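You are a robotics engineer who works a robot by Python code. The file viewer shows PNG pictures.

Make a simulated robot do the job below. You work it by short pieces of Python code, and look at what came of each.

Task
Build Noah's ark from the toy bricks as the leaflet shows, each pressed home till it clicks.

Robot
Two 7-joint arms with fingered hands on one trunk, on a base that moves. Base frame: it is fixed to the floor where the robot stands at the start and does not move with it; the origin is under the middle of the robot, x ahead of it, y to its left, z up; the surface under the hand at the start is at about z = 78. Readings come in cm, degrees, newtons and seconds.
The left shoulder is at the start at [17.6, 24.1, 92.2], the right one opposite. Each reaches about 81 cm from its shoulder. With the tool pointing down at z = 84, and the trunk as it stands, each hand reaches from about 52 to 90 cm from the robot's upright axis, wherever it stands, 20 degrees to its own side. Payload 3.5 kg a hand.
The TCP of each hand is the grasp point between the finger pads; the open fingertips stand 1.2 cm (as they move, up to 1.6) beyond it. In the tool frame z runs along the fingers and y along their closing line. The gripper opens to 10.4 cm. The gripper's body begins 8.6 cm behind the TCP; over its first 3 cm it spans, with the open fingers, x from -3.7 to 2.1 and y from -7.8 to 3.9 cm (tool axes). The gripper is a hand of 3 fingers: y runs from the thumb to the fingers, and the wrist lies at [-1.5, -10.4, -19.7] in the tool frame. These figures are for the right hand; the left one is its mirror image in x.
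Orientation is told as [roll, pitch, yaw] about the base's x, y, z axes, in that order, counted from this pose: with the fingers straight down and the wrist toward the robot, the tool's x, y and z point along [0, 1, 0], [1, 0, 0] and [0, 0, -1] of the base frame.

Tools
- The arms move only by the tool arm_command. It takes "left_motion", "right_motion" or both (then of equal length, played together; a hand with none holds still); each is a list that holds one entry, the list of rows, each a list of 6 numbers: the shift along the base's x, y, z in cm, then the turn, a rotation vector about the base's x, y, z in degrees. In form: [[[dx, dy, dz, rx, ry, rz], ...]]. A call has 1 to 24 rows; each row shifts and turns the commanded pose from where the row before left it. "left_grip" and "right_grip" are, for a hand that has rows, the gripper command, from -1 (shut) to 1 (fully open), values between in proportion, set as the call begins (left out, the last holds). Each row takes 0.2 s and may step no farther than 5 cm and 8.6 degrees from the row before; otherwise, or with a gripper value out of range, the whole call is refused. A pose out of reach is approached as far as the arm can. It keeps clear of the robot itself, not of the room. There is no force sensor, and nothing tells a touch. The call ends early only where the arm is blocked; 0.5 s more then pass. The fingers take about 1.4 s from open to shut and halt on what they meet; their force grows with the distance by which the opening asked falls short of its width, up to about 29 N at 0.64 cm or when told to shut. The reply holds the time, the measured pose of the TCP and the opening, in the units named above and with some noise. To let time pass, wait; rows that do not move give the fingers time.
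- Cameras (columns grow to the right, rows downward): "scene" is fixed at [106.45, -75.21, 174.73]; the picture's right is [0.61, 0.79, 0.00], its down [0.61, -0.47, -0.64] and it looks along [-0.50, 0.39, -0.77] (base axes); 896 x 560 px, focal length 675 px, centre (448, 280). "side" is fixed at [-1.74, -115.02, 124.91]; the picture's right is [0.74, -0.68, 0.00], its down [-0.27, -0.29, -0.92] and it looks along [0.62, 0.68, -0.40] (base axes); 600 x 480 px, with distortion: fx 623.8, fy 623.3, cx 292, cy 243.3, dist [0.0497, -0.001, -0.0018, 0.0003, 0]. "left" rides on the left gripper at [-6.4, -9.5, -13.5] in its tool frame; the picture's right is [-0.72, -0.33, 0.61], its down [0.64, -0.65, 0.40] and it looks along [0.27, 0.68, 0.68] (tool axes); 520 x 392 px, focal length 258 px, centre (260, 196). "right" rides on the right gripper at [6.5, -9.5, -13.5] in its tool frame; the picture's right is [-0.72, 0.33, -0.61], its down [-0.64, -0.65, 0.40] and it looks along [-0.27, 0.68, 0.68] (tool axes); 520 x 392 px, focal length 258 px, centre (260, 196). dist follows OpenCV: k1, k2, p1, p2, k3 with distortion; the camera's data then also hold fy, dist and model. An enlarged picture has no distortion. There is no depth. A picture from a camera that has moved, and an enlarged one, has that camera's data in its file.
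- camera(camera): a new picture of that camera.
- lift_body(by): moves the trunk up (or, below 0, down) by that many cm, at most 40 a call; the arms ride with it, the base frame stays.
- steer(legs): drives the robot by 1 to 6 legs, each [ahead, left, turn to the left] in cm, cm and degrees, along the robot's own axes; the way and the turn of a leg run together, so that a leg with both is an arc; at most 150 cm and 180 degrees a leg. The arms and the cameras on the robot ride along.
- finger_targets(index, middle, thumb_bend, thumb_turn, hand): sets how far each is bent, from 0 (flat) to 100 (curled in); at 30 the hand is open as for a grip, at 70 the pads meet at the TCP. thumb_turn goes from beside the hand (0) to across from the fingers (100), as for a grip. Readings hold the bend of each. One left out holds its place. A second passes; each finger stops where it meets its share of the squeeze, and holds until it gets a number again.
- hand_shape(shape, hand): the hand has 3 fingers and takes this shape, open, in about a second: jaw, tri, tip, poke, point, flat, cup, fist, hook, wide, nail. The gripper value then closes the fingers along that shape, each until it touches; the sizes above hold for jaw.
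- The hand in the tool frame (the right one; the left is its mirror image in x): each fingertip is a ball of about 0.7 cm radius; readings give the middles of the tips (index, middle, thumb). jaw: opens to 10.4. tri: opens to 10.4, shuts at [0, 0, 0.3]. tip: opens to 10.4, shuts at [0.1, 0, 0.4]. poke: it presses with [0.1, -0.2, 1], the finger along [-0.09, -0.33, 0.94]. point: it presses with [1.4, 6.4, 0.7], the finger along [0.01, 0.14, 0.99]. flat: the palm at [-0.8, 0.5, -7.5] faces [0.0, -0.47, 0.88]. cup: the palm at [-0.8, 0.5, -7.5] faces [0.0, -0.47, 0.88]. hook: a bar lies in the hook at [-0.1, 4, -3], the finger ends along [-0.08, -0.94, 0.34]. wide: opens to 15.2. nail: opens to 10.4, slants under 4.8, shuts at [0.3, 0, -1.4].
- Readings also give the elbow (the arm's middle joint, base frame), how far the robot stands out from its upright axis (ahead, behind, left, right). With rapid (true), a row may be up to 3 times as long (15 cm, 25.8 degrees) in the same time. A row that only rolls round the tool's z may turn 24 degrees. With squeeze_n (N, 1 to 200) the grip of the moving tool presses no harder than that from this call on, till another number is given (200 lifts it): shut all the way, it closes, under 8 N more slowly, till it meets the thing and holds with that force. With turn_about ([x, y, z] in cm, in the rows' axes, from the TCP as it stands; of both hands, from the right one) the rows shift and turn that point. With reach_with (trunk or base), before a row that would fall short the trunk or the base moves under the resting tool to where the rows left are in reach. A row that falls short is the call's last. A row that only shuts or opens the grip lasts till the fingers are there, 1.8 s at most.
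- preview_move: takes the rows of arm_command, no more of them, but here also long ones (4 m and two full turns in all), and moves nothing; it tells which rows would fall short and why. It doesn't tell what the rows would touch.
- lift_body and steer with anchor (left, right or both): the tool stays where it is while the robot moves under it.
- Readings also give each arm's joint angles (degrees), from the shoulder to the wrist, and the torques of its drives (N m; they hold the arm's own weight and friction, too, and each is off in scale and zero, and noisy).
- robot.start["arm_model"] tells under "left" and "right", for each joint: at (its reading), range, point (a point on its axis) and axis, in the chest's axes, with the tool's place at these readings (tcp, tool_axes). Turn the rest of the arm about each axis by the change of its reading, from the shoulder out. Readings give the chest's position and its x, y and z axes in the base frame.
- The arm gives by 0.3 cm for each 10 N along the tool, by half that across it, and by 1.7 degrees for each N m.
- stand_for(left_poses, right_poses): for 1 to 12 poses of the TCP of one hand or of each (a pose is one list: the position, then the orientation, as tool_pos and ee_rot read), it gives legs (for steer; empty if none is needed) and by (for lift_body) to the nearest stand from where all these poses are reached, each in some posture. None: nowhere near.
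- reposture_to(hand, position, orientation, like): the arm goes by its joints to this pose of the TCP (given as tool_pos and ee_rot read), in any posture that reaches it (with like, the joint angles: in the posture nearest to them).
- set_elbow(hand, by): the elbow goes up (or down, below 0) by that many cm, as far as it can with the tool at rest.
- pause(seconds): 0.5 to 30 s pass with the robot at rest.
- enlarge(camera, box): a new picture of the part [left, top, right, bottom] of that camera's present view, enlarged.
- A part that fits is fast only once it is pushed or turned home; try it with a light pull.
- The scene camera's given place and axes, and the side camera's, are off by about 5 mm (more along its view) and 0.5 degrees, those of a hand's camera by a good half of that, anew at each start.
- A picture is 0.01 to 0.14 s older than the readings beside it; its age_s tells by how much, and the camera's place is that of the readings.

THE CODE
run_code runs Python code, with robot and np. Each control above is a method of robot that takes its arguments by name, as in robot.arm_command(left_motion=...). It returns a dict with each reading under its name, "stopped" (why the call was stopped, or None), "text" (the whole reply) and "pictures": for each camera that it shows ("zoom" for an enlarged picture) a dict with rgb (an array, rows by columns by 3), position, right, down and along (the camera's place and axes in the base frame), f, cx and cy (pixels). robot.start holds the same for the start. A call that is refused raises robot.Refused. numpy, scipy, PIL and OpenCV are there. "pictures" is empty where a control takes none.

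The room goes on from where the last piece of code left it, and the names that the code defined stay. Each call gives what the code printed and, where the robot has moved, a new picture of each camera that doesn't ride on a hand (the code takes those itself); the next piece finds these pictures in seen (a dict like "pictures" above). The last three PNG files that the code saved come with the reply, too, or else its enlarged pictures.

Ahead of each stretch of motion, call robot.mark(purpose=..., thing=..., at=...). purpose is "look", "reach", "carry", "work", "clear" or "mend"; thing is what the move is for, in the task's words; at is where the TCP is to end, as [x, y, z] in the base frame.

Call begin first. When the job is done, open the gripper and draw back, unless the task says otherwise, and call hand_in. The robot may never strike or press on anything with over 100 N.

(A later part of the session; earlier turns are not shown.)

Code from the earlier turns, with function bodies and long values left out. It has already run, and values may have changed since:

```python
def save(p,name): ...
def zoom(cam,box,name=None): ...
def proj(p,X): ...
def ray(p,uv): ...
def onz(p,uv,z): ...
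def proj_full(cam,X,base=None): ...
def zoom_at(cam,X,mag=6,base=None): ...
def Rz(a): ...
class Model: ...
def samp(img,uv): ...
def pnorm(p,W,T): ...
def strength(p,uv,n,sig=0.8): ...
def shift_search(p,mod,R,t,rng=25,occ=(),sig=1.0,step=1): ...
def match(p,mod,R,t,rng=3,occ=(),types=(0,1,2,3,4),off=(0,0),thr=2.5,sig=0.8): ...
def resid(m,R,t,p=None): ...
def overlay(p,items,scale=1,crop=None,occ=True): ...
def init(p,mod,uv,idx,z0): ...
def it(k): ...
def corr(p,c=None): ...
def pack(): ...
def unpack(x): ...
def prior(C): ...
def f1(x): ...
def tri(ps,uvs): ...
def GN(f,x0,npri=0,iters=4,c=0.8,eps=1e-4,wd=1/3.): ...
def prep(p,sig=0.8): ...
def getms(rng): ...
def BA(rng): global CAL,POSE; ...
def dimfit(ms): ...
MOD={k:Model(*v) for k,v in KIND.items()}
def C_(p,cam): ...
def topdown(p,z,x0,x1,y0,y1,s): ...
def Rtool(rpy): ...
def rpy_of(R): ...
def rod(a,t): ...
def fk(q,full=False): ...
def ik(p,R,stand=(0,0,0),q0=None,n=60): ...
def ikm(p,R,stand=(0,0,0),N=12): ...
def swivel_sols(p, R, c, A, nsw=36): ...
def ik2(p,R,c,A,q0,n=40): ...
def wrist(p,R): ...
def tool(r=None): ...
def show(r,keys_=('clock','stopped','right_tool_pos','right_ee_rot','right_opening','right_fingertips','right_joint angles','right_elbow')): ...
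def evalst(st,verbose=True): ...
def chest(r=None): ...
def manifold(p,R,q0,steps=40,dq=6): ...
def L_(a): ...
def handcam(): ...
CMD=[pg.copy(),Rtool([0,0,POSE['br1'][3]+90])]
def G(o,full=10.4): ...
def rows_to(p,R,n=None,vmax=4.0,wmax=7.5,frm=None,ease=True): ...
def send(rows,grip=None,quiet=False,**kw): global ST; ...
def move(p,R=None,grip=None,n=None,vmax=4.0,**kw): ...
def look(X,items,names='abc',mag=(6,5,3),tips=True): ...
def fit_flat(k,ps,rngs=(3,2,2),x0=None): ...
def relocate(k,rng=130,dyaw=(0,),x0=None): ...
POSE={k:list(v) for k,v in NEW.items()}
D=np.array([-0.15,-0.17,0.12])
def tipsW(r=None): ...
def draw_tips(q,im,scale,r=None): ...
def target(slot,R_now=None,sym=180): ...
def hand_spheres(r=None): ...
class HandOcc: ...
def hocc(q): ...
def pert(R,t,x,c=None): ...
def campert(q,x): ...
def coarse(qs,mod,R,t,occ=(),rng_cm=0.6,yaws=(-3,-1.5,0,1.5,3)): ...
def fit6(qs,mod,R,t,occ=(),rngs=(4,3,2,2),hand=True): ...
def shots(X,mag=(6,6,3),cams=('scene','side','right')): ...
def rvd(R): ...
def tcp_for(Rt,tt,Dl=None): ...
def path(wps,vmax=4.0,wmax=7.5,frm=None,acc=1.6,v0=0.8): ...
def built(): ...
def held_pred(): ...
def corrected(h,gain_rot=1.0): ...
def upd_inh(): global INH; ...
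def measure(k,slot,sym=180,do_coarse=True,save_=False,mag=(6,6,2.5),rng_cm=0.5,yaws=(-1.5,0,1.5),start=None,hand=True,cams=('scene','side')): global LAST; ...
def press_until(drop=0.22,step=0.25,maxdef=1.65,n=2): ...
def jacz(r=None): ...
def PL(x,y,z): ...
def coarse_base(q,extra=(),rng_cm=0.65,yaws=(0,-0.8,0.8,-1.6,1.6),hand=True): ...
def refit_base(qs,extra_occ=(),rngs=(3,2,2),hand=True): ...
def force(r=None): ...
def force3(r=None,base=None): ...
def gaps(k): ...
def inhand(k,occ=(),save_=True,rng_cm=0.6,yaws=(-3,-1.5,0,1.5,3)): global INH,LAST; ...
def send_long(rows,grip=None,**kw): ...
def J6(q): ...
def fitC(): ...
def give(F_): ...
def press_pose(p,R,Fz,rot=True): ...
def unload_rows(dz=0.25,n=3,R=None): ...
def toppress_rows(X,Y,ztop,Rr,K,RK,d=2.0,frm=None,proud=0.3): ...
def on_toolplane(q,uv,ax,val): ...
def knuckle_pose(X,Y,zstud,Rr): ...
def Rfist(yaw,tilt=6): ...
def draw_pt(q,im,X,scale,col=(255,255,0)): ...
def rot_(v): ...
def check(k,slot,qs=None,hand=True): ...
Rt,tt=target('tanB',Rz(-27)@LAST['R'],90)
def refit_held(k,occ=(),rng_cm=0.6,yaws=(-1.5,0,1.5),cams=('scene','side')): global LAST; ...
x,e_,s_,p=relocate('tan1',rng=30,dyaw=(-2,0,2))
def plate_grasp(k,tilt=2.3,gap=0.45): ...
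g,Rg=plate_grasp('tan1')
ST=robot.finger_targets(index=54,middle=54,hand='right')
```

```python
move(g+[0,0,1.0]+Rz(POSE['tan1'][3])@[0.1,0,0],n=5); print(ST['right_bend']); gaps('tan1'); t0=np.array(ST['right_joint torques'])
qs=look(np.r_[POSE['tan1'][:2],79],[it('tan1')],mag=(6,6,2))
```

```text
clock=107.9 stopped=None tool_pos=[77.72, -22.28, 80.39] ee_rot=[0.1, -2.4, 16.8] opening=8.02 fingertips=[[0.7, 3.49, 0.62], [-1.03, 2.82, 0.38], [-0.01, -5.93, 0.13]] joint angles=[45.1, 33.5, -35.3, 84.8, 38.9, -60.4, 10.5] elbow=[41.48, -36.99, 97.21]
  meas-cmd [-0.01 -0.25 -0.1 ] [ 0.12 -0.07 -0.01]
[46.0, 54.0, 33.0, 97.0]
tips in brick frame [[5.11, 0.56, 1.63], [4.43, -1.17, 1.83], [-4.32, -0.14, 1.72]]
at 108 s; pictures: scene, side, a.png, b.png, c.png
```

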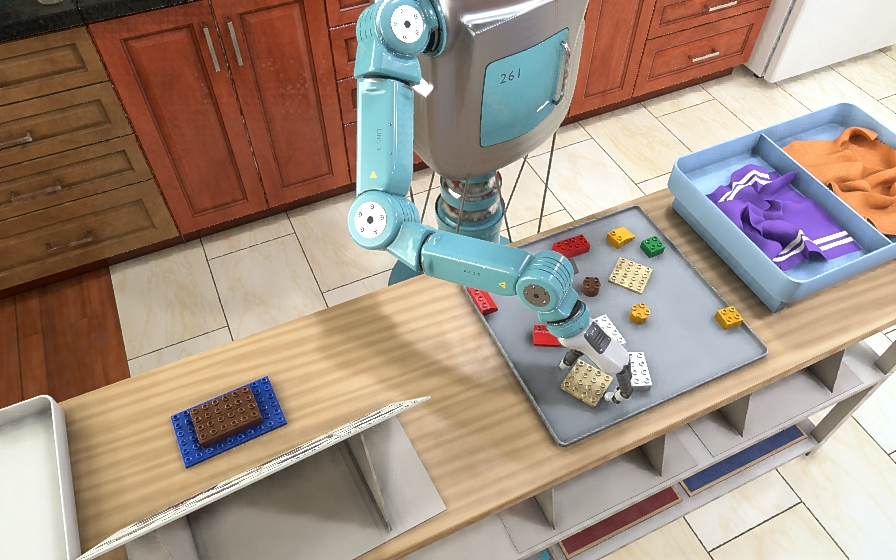

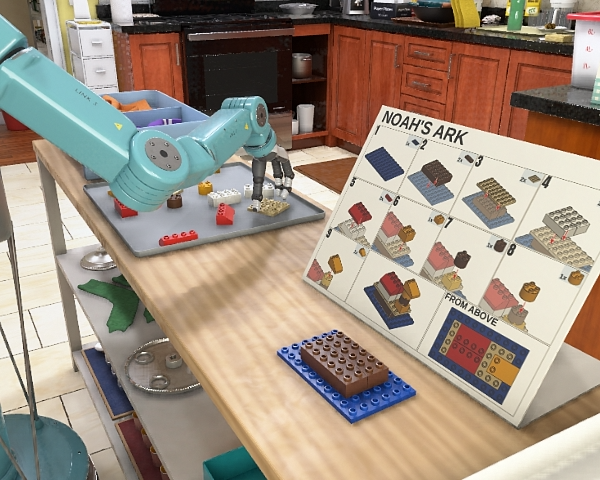

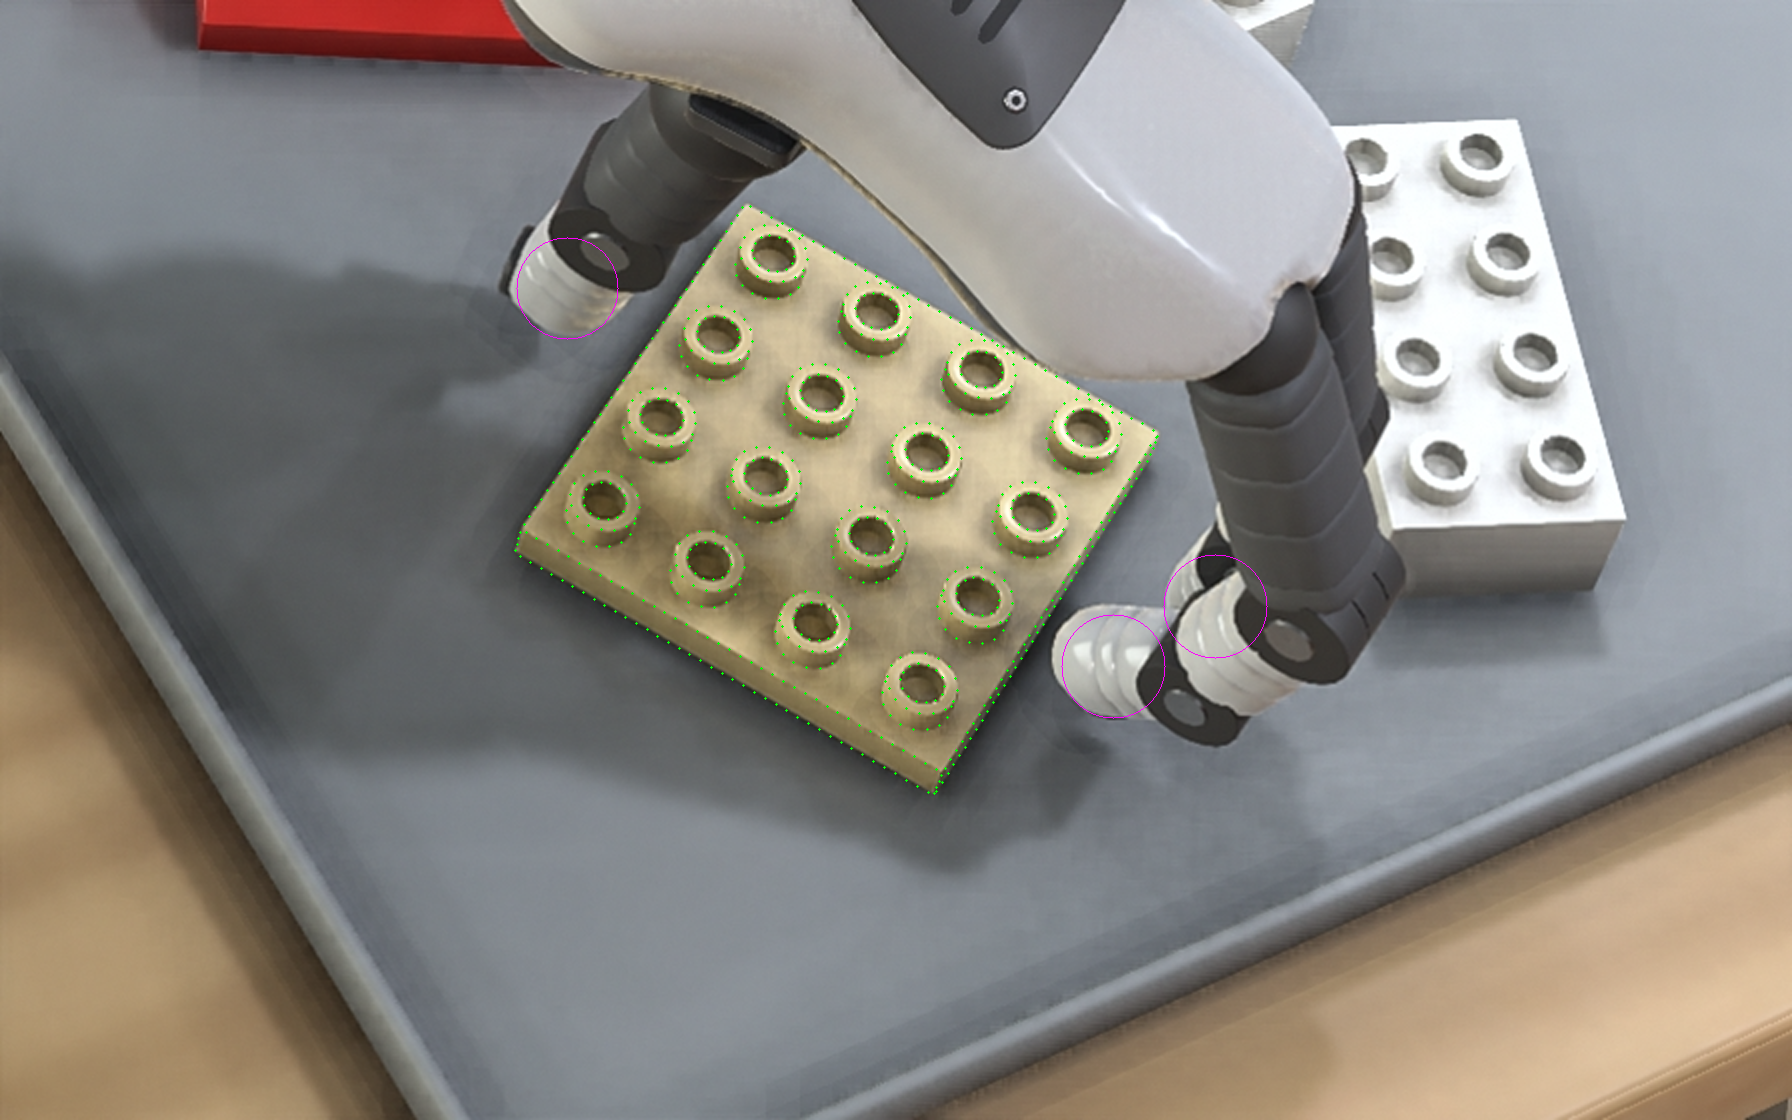

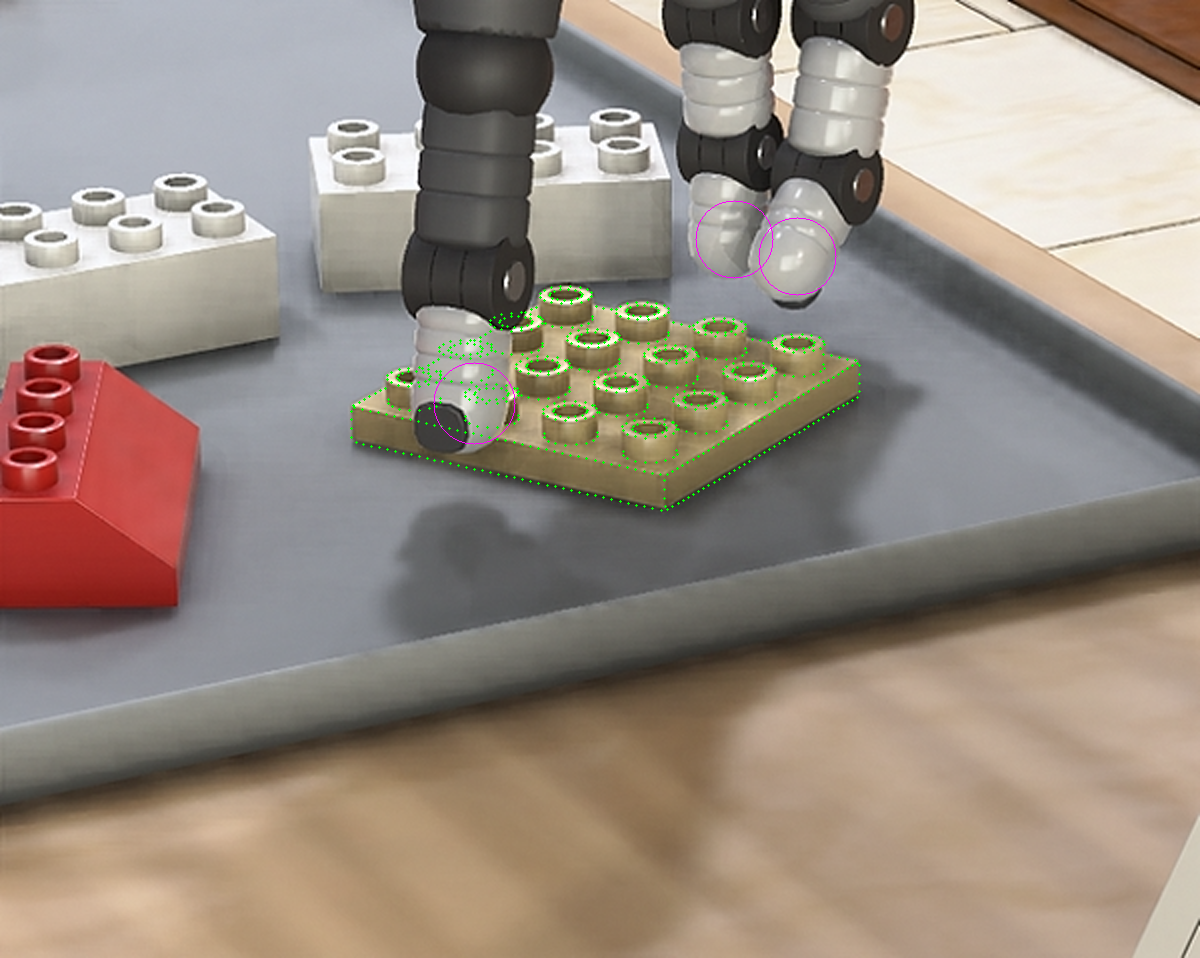

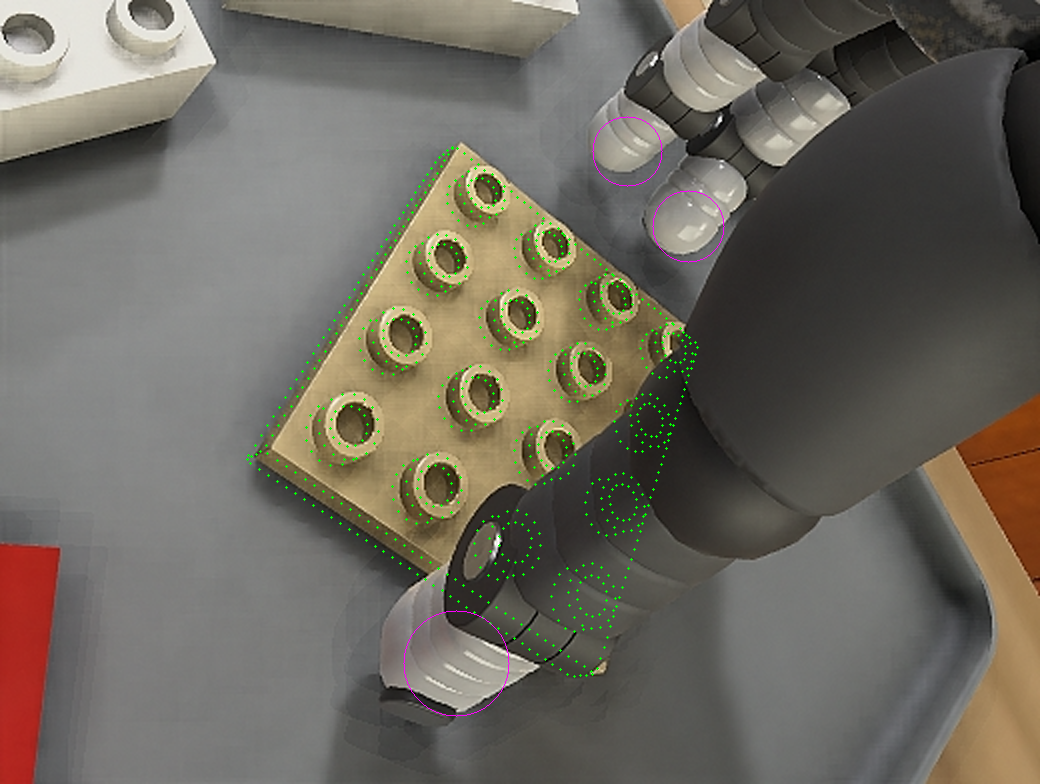

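```python
move(CMD[0]+[0,0.1,-1.08],n=4); print(ST['right_bend'],force3()); gaps('tan1')
```

```text
clock=108.9 stopped=None tool_pos=[77.71, -22.03, 79.52] ee_rot=[0.1, -2.7, 16.7] opening=7.98 fingertips=[[0.7, 3.49, 0.62], [-1.03, 2.82, 0.38], [-0.05, -6.0, 0.22]] joint angles=[44.5, 32.9, -35.5, 83.6, 38.4, -58.8, 10.2] elbow=[41.28, -36.79, 96.9]
  meas-cmd [-0.02 -0.1   0.11] [ 0.21 -0.35 -0.11]
[47.0, 54.0, 33.0, 97.0] (array([0.8, 0.4, 3.6]), array([-0.03,  0.58, -0.39,  0.03,  0.11,  0.12, -0.05]))
tips in brick frame [[5.17, 0.8, 0.77], [4.49, -0.93, 0.98], [-4.33, 0.07, 0.73]]
at 109 s; pictures: scene, side
```

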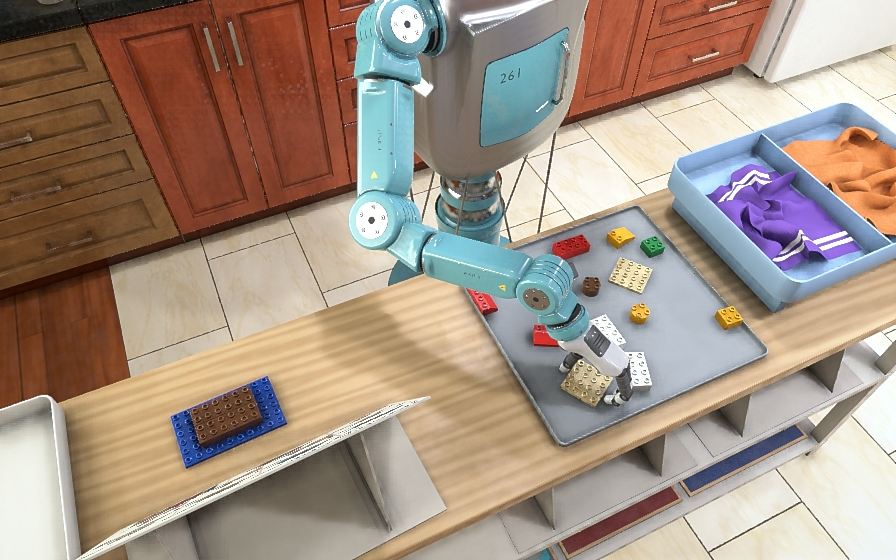

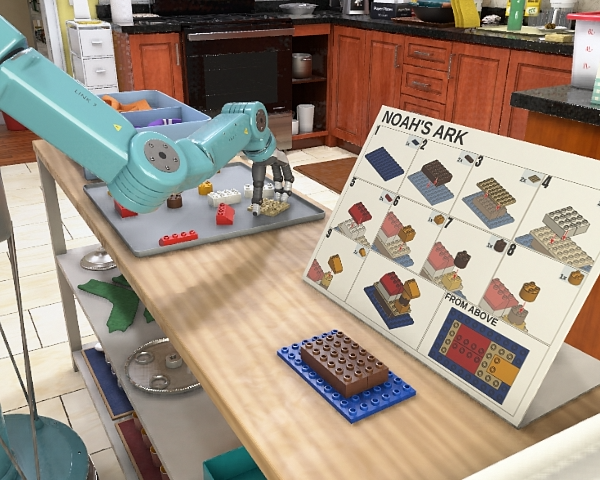

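```python
th=CMD[0]+CMD[1]@np.array([0,-5.95,0.2]); Rn=plate_grasp('tan1',tilt=1.3)[1]
move(th-Rn@np.array([0,-5.95,0.2]),Rn,n=2); print(ST['right_bend'],force3()); gaps('tan1')
ST=robot.finger_targets(index=74,middle=74,hand='right'); show(ST); print(ST['right_bend'],force3()); gaps('tan1')
```

```text
clock=109.8 stopped=None tool_pos=[77.99, -22.01, 79.61] ee_rot=[0.1, -2.0, 16.8] opening=7.9 fingertips=[[0.73, 3.4, 0.57], [-1.03, 2.82, 0.38], [-0.05, -6.0, 0.22]] joint angles=[45.3, 32.6, -35.7, 82.7, 38.7, -59.5, 9.8] elbow=[41.69, -36.74, 97.08]
  meas-cmd [ 0.26 -0.08  0.3 ] [ 0.3  -0.64 -0.01]
[48.0, 54.0, 33.0, 97.0] (array([-1.1,  0. ,  6.3]), array([ 0.61, -0.17, -0.32, -0.25,  0.04, -0.08, -0.03]))
tips in brick frame [[5.35, 0.77, 0.87], [4.76, -0.99, 1.03], [-4.06, -0.0, 0.89]]
clock=111.1 stopped=None tool_pos=[77.9, -22.06, 79.56] ee_rot=[-0.1, -1.9, 16.8] opening=8.18 fingertips=[[0.61, 3.51, 0.5], [-1.08, 1.37, 0.2], [0.05, -6.13, 0.07]] joint angles=[45.3, 32.5, -35.8, 82.6, 38.7, -59.5, 9.7] elbow=[41.72, -36.41, 97.03]
[47.0, 68.0, 33.0, 97.0] (array([-0.5,  0.7,  5.2]), array([ 1.13, -0.41, -0.51, -0.46,  0.05, -0.17,  0.05]))
tips in brick frame [[5.36, 0.63, 0.88], [3.21, -1.06, 1.12], [-4.29, 0.07, 0.99]]
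at 111 s; pictures: scene, side
```

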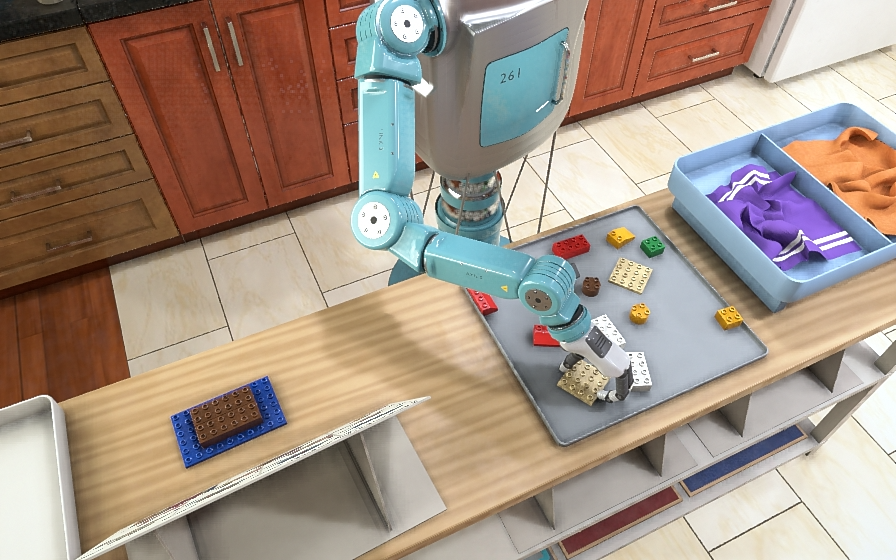

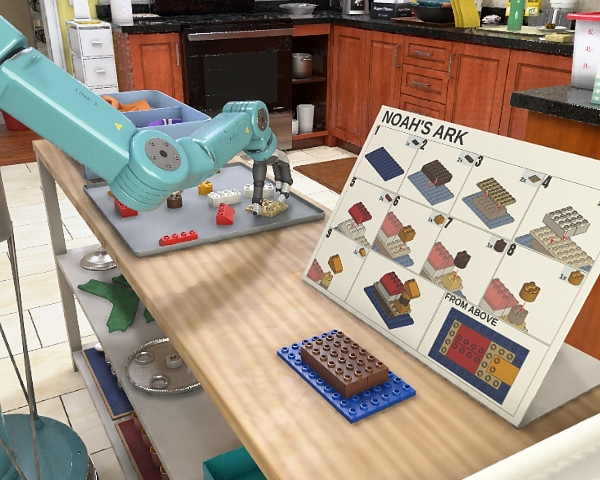

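```python
inhand('tan1',rng_cm=0.9,yaws=(-6,-4,-2,0,2,4,6))
```

```text
moved by [-0.51 -0.1  -0.  ] [ 0.01 -0.   -1.76] [('scene', 793, 0.25), ('side', 639, 0.25)] [0.   0.01 0.01 0.15 0.16 0.11]
in hand [ 0.03 -2.39  1.19]
at 111 s; pictures: a.png, b.png, c.png
```

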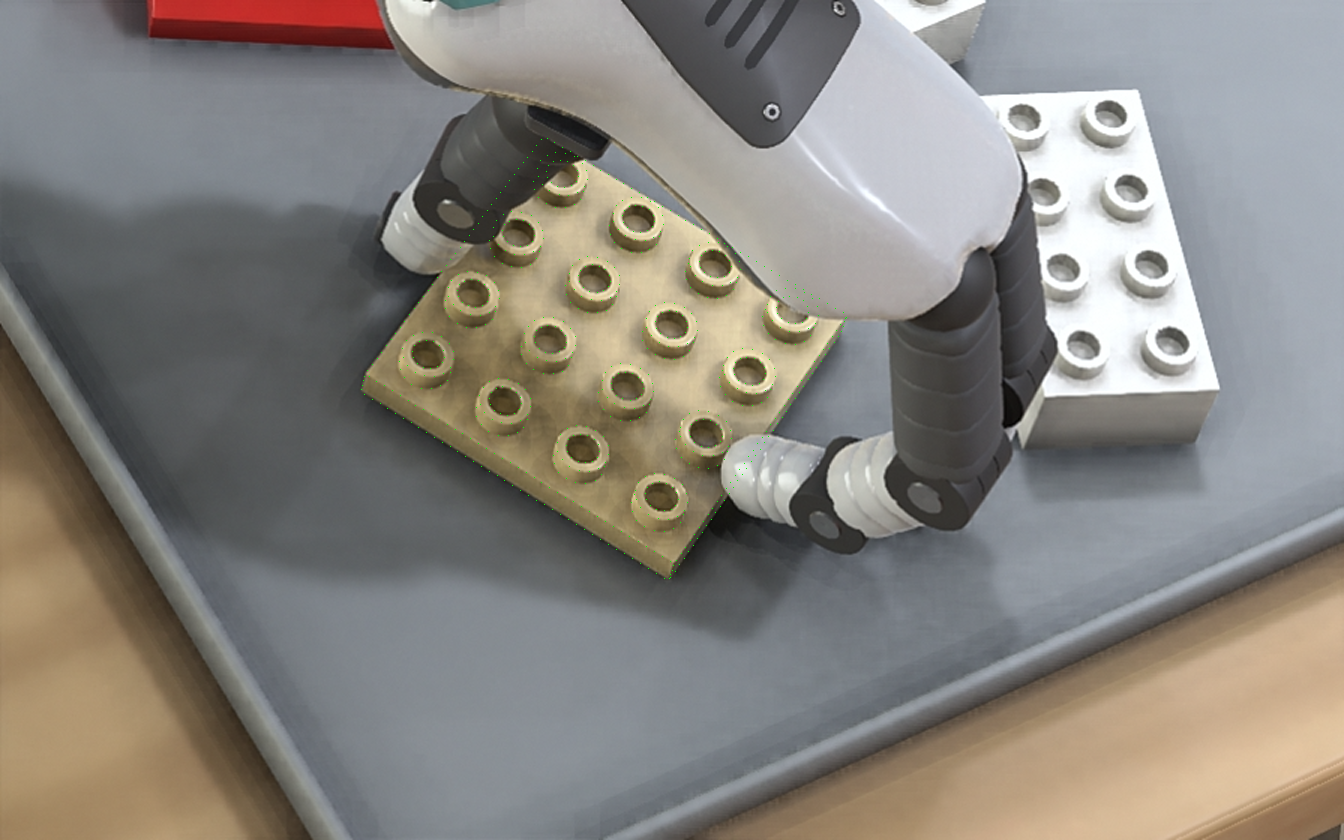

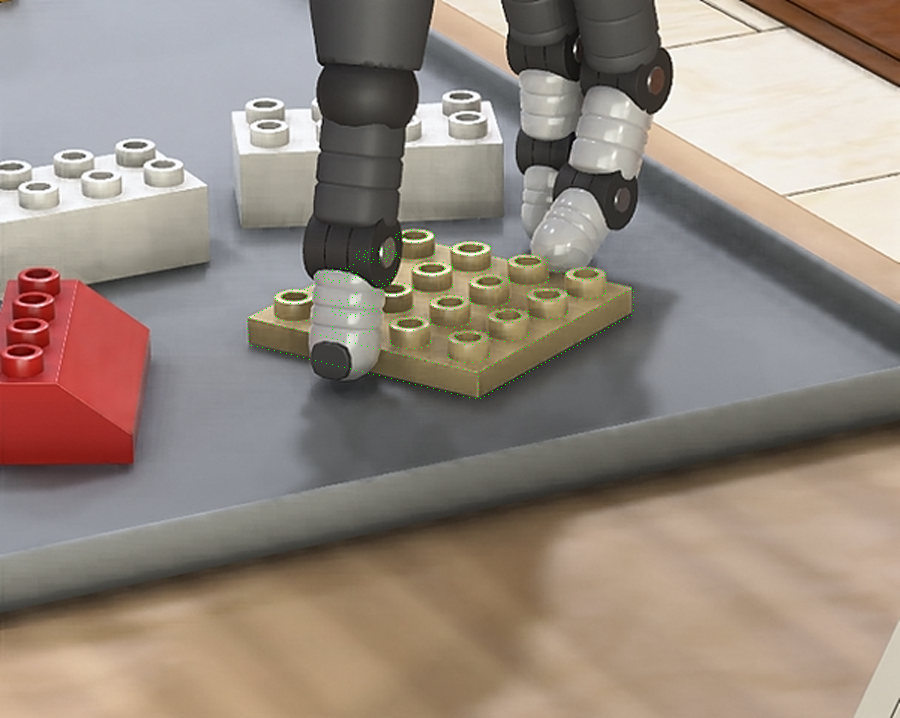

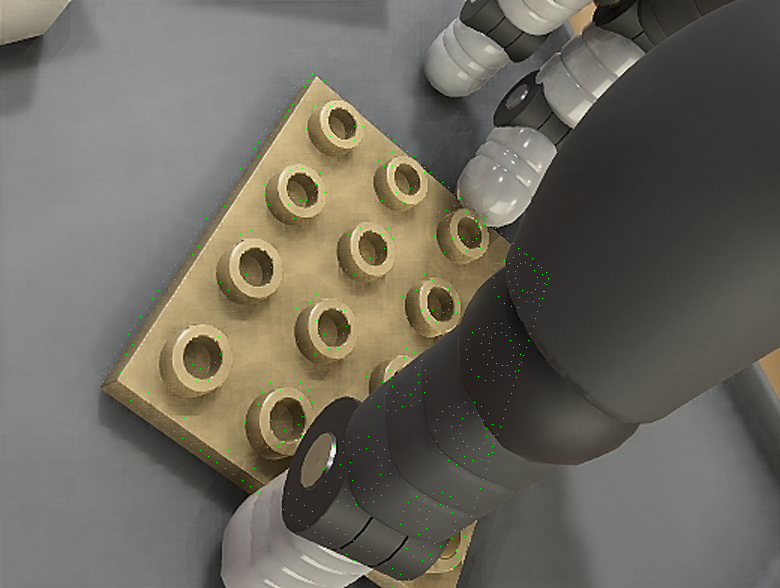

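```python
send([[0.05,0,0.3,0,0,0],[0.05,0,0.3,0,0,0],[0,0,0.3,0,0,0]]); print(ST['right_bend'])
refit_held('tan1',rng_cm=0.9,cams=('scene','side','right'))
```

```text
clock=112.2 stopped=None tool_pos=[77.86, -22.05, 80.13] ee_rot=[-0.1, -1.4, 16.9] opening=8.11 fingertips=[[0.59, 3.74, 0.52], [-1.12, 0.86, 0.01], [0.09, -5.9, 0.2]] joint angles=[46.0, 32.8, -35.7, 83.3, 39.0, -61.1, 10.0] elbow=[41.75, -36.83, 97.34]
  meas-cmd [ 0.03 -0.12 -0.08] [-0.07 -0.12  0.09]
[46.0, 71.0, 33.0, 97.0]
slip [-0.09 -0.09 -0.59] [ 0.17 -0.45 -0.94] [('scene', 762, 0.25), ('side', 655, 0.47)]
at 112 s; pictures: scene, side, 384_zoom.png, 385_zoom.png, 387_zoom.png
```

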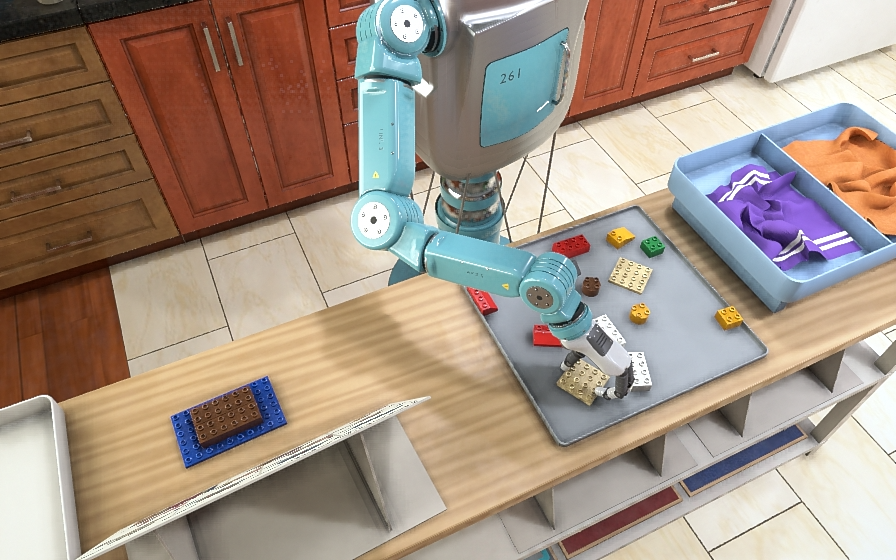

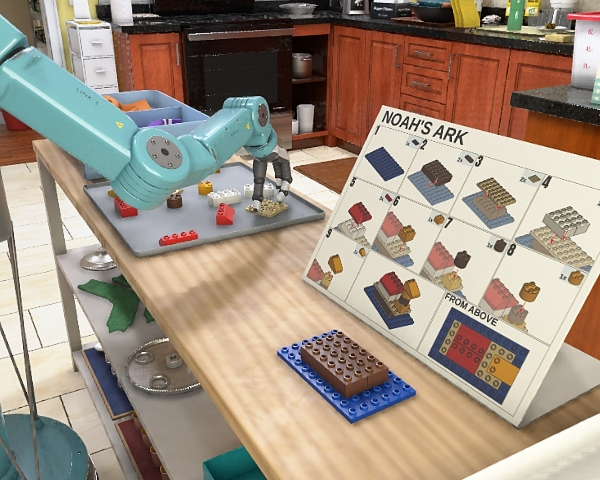

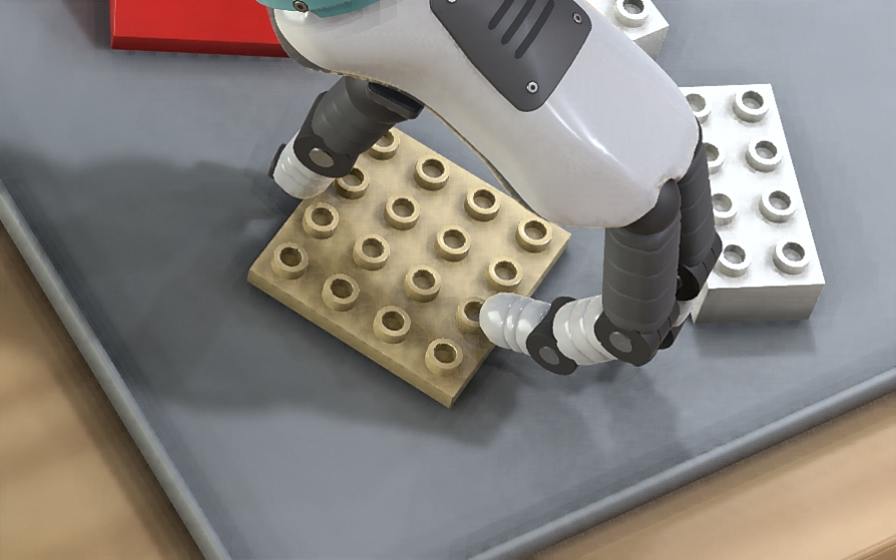

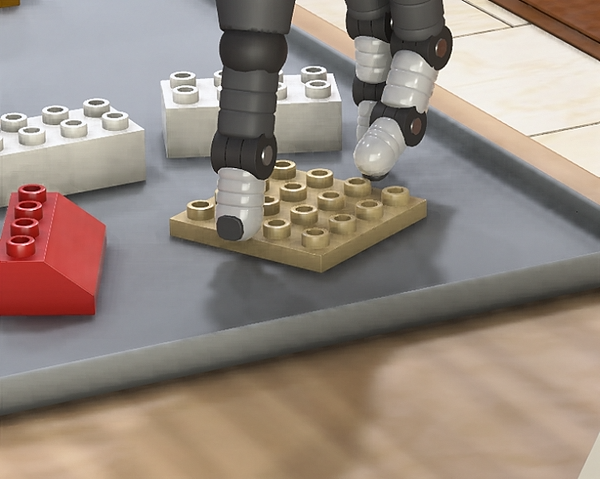

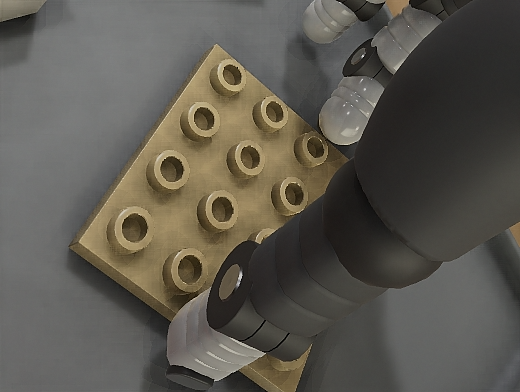

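```python
import inspect
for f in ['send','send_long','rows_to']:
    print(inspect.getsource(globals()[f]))
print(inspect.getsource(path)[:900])
x,err,sco,pic=relocate('tan1',rng=40,dyaw=(-4,-2,0,2)); print(x,err,sco)
POSE['tan1']=list(x) if not isinstance(POSE['tan1'],np.ndarray) else np.array(x)
qs=look(np.array(POSE['tan1'][:3])+[0,0,0.5],[it('tan1')])
gaps('tan1'); print(tipsW())
print(MOD['tan1'].__dict__.keys())
```

```text
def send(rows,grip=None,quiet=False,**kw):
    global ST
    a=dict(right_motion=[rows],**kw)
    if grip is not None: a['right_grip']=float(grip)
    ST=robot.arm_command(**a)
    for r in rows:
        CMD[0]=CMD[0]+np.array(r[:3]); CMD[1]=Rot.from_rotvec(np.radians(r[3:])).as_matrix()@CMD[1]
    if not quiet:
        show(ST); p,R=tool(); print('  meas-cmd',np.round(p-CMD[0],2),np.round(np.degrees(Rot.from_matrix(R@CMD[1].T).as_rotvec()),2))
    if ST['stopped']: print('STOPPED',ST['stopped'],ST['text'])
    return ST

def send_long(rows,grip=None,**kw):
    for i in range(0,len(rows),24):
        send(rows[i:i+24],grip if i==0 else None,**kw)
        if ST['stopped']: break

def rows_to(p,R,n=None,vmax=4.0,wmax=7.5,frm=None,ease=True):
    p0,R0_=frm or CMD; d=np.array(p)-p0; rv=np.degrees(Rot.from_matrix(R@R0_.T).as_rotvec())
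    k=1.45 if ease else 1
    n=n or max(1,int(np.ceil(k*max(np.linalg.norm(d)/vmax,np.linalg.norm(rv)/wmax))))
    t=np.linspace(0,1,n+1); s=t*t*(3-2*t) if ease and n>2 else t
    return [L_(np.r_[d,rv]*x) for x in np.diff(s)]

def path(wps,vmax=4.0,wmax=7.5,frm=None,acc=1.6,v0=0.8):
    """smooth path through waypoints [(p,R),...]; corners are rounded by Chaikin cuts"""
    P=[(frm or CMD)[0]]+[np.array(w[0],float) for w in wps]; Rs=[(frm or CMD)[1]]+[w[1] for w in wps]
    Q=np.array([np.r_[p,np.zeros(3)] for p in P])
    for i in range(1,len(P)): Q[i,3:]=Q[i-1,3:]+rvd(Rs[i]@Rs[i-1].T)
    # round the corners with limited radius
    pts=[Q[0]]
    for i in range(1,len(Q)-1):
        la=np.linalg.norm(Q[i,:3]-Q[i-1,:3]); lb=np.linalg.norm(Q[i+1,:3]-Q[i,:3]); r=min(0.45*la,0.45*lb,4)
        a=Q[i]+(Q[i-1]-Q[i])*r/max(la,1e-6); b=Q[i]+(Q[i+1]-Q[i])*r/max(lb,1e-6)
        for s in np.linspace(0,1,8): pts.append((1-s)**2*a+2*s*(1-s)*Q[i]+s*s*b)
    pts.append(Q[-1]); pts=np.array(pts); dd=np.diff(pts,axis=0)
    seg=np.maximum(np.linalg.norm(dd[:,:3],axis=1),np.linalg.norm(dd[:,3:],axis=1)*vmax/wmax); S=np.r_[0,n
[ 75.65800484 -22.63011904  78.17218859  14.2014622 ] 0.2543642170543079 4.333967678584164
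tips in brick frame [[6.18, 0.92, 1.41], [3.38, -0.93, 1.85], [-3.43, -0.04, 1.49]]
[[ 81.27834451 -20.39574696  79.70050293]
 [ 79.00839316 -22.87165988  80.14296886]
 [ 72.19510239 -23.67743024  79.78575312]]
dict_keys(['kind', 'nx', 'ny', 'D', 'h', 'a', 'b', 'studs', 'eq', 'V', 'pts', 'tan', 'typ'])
at 112 s; pictures: a.png, b.png, c.png
```

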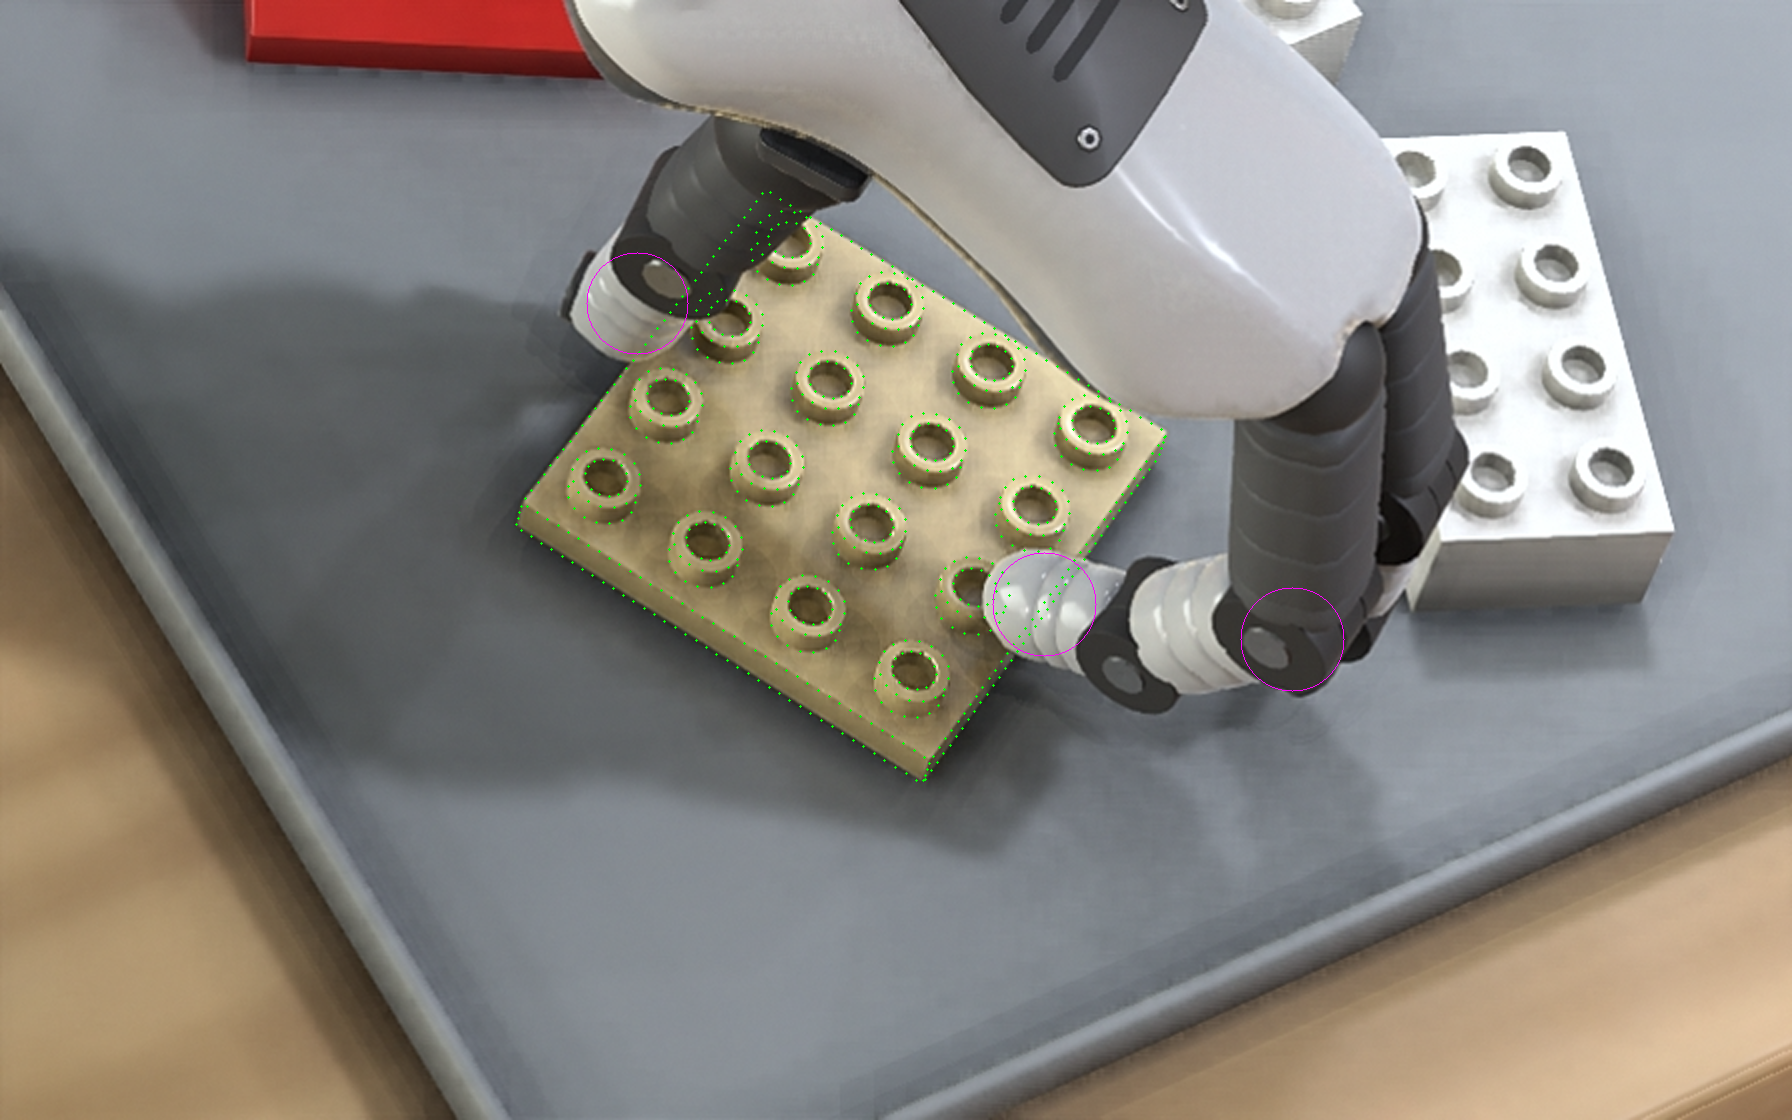

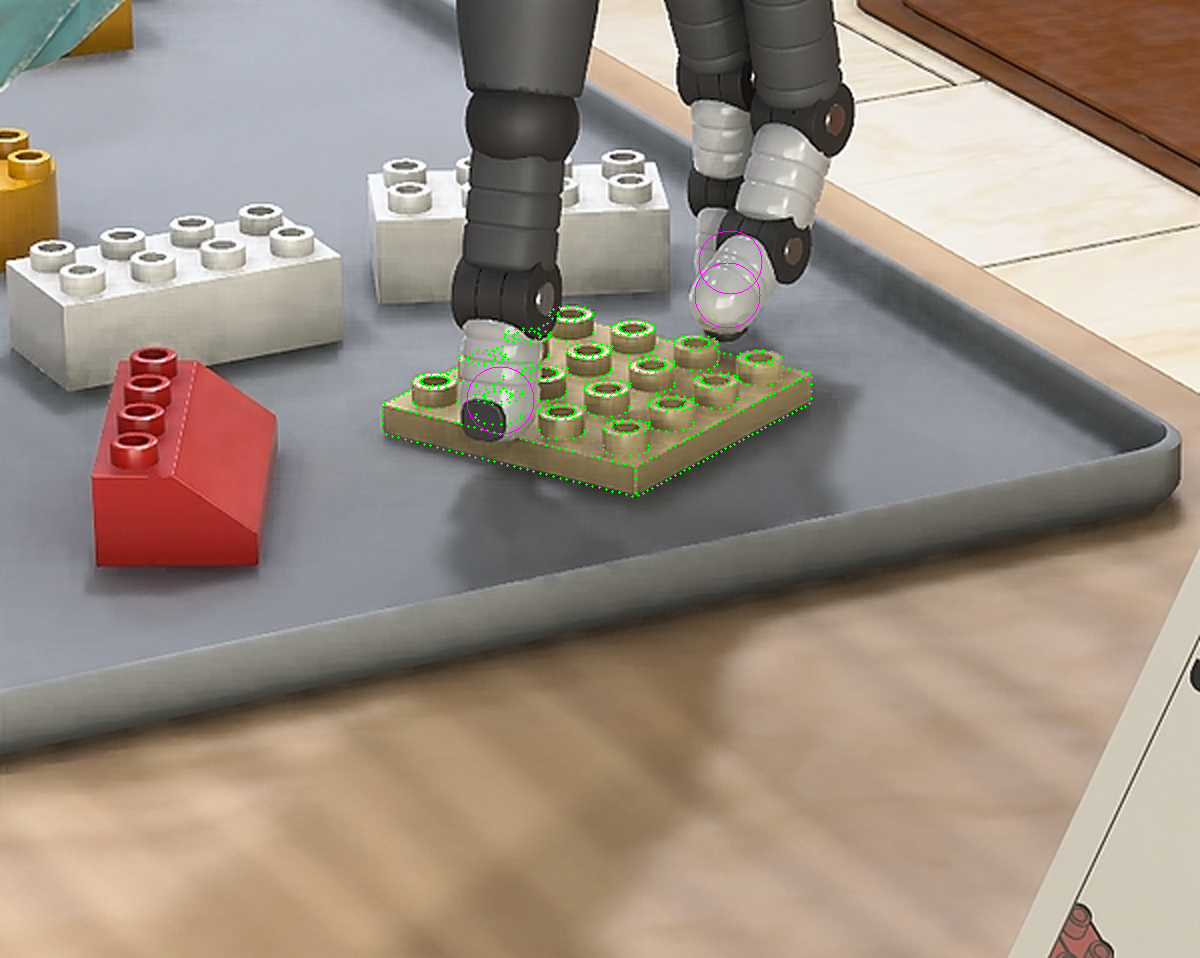

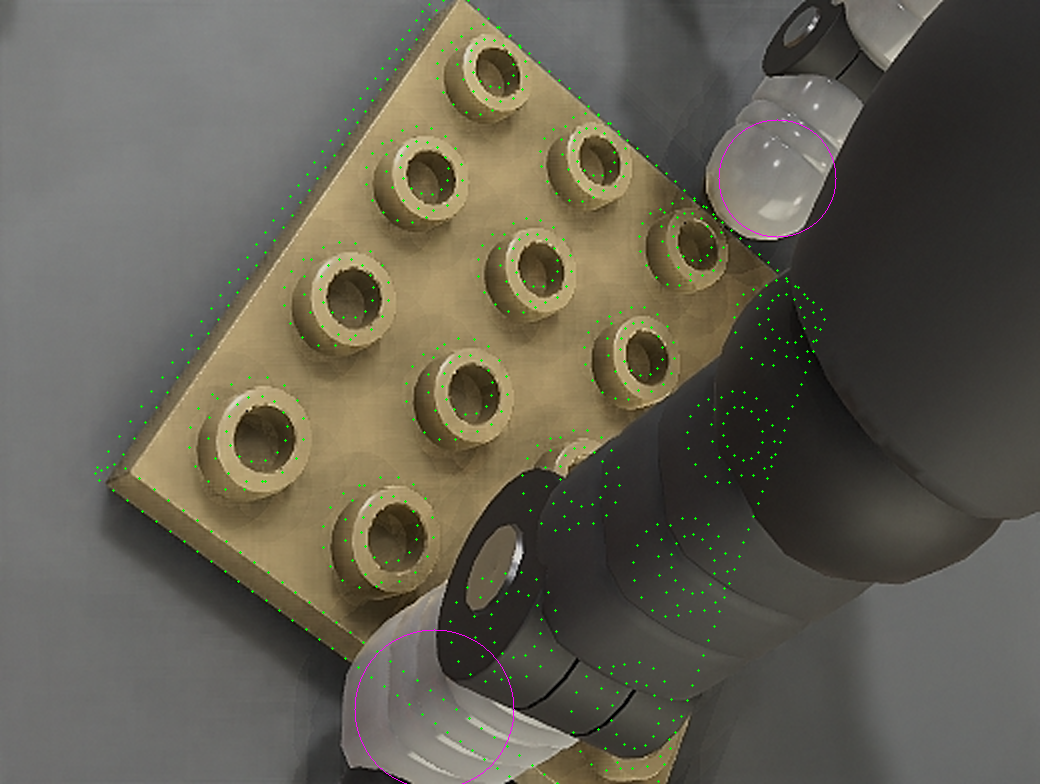

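```python
k='tan1'
c=np.array(POSE[k][:3])+D
Rg=Rtool([0,0,POSE[k][3]])
robot.mark(purpose='mend',thing='tan 4x4 plate',at=L_(c+[0,0,1.2]))
print(CMD[0],tool()[0])
rows=path([(CMD[0]+[0,0,0.8],CMD[1]),(c+[0,0,2.6],Rg)],vmax=1.2,acc=0.5,v0=0.5)
print(len(rows))
send(rows+[[0]*6],G(7.2),squeeze_n=5)
gaps(k); print(ST['right_fingertips'],ST['right_opening'],ST['right_bend'])
```

```text
[ 77.83211512 -21.92978691  80.2059228 ] [ 77.86 -22.05  80.13]
5
clock=113.6 stopped=None tool_pos=[75.54, -23.13, 80.67] ee_rot=[0.1, 0.0, 14.2] opening=7.25 fingertips=[[0.6, 4.33, 0.42], [-1.06, 4.32, 0.34], [0.06, -4.44, 0.3]] joint angles=[42.9, 35.8, -34.3, 90.2, 37.8, -65.0, 15.1] elbow=[40.56, -38.21, 97.25]
  meas-cmd [ 0.03 -0.33 -0.22] [ 0.1   0.02 -0.  ]
tips in brick frame [[4.28, 0.27, 1.96], [4.27, -1.39, 2.04], [-4.49, -0.27, 2.08]]
[[0.6, 4.33, 0.42], [-1.06, 4.32, 0.34], [0.06, -4.44, 0.3]] 7.25 [42.0, 43.0, 42.0, 99.0]
at 114 s; pictures: scene, side
```

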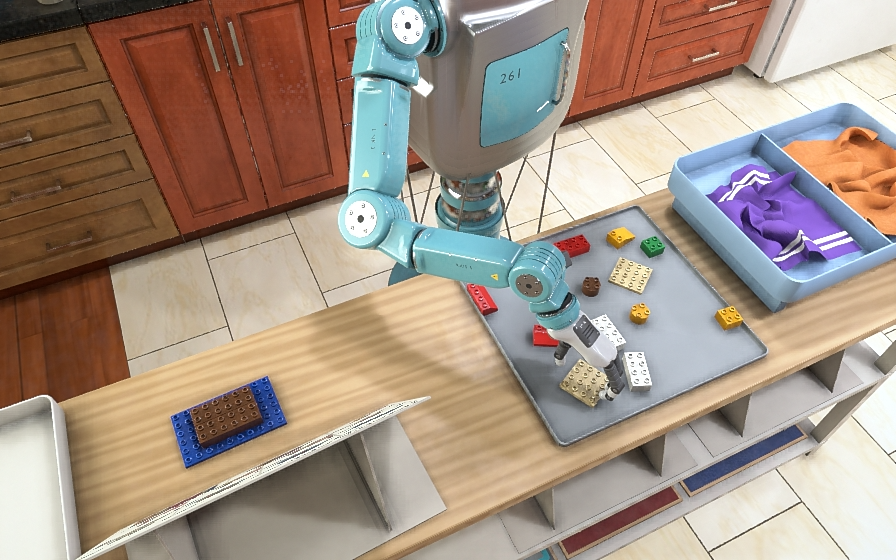

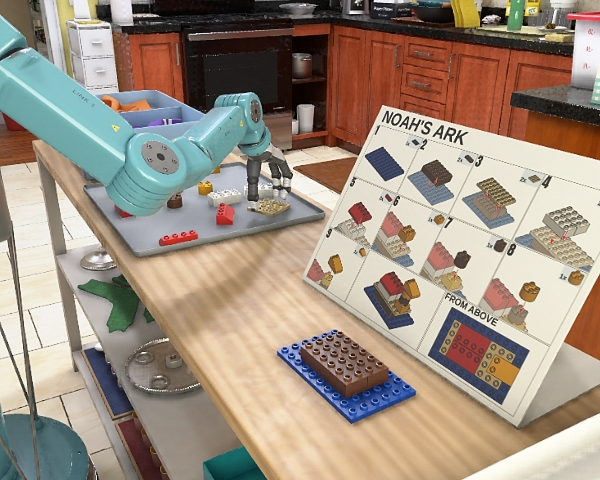

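```python
def avg_read(n=8):
    rs=[robot.camera(camera='side') for _ in range(n)]
    out={}
    for key in ('right_tool_pos','right_ee_rot','right_fingertips','right_joint torques','right_joint angles','right_opening'):
        if key in rs[0]: out[key]=np.mean([np.array(r[key],float) for r in rs],0); out[key+'_sd']=np.std([np.array(r[key],float) for r in rs],0)
    return out
A=avg_read()
for k_,v in A.items(): print(k_,np.round(v,3).tolist())
qs=look(np.array(POSE['tan1'][:3])+[0,0,1.0],[it('tan1')],mag=(6,6,2))
```

```text
at 114 s; pictures: a.png, b.png, c.png
```

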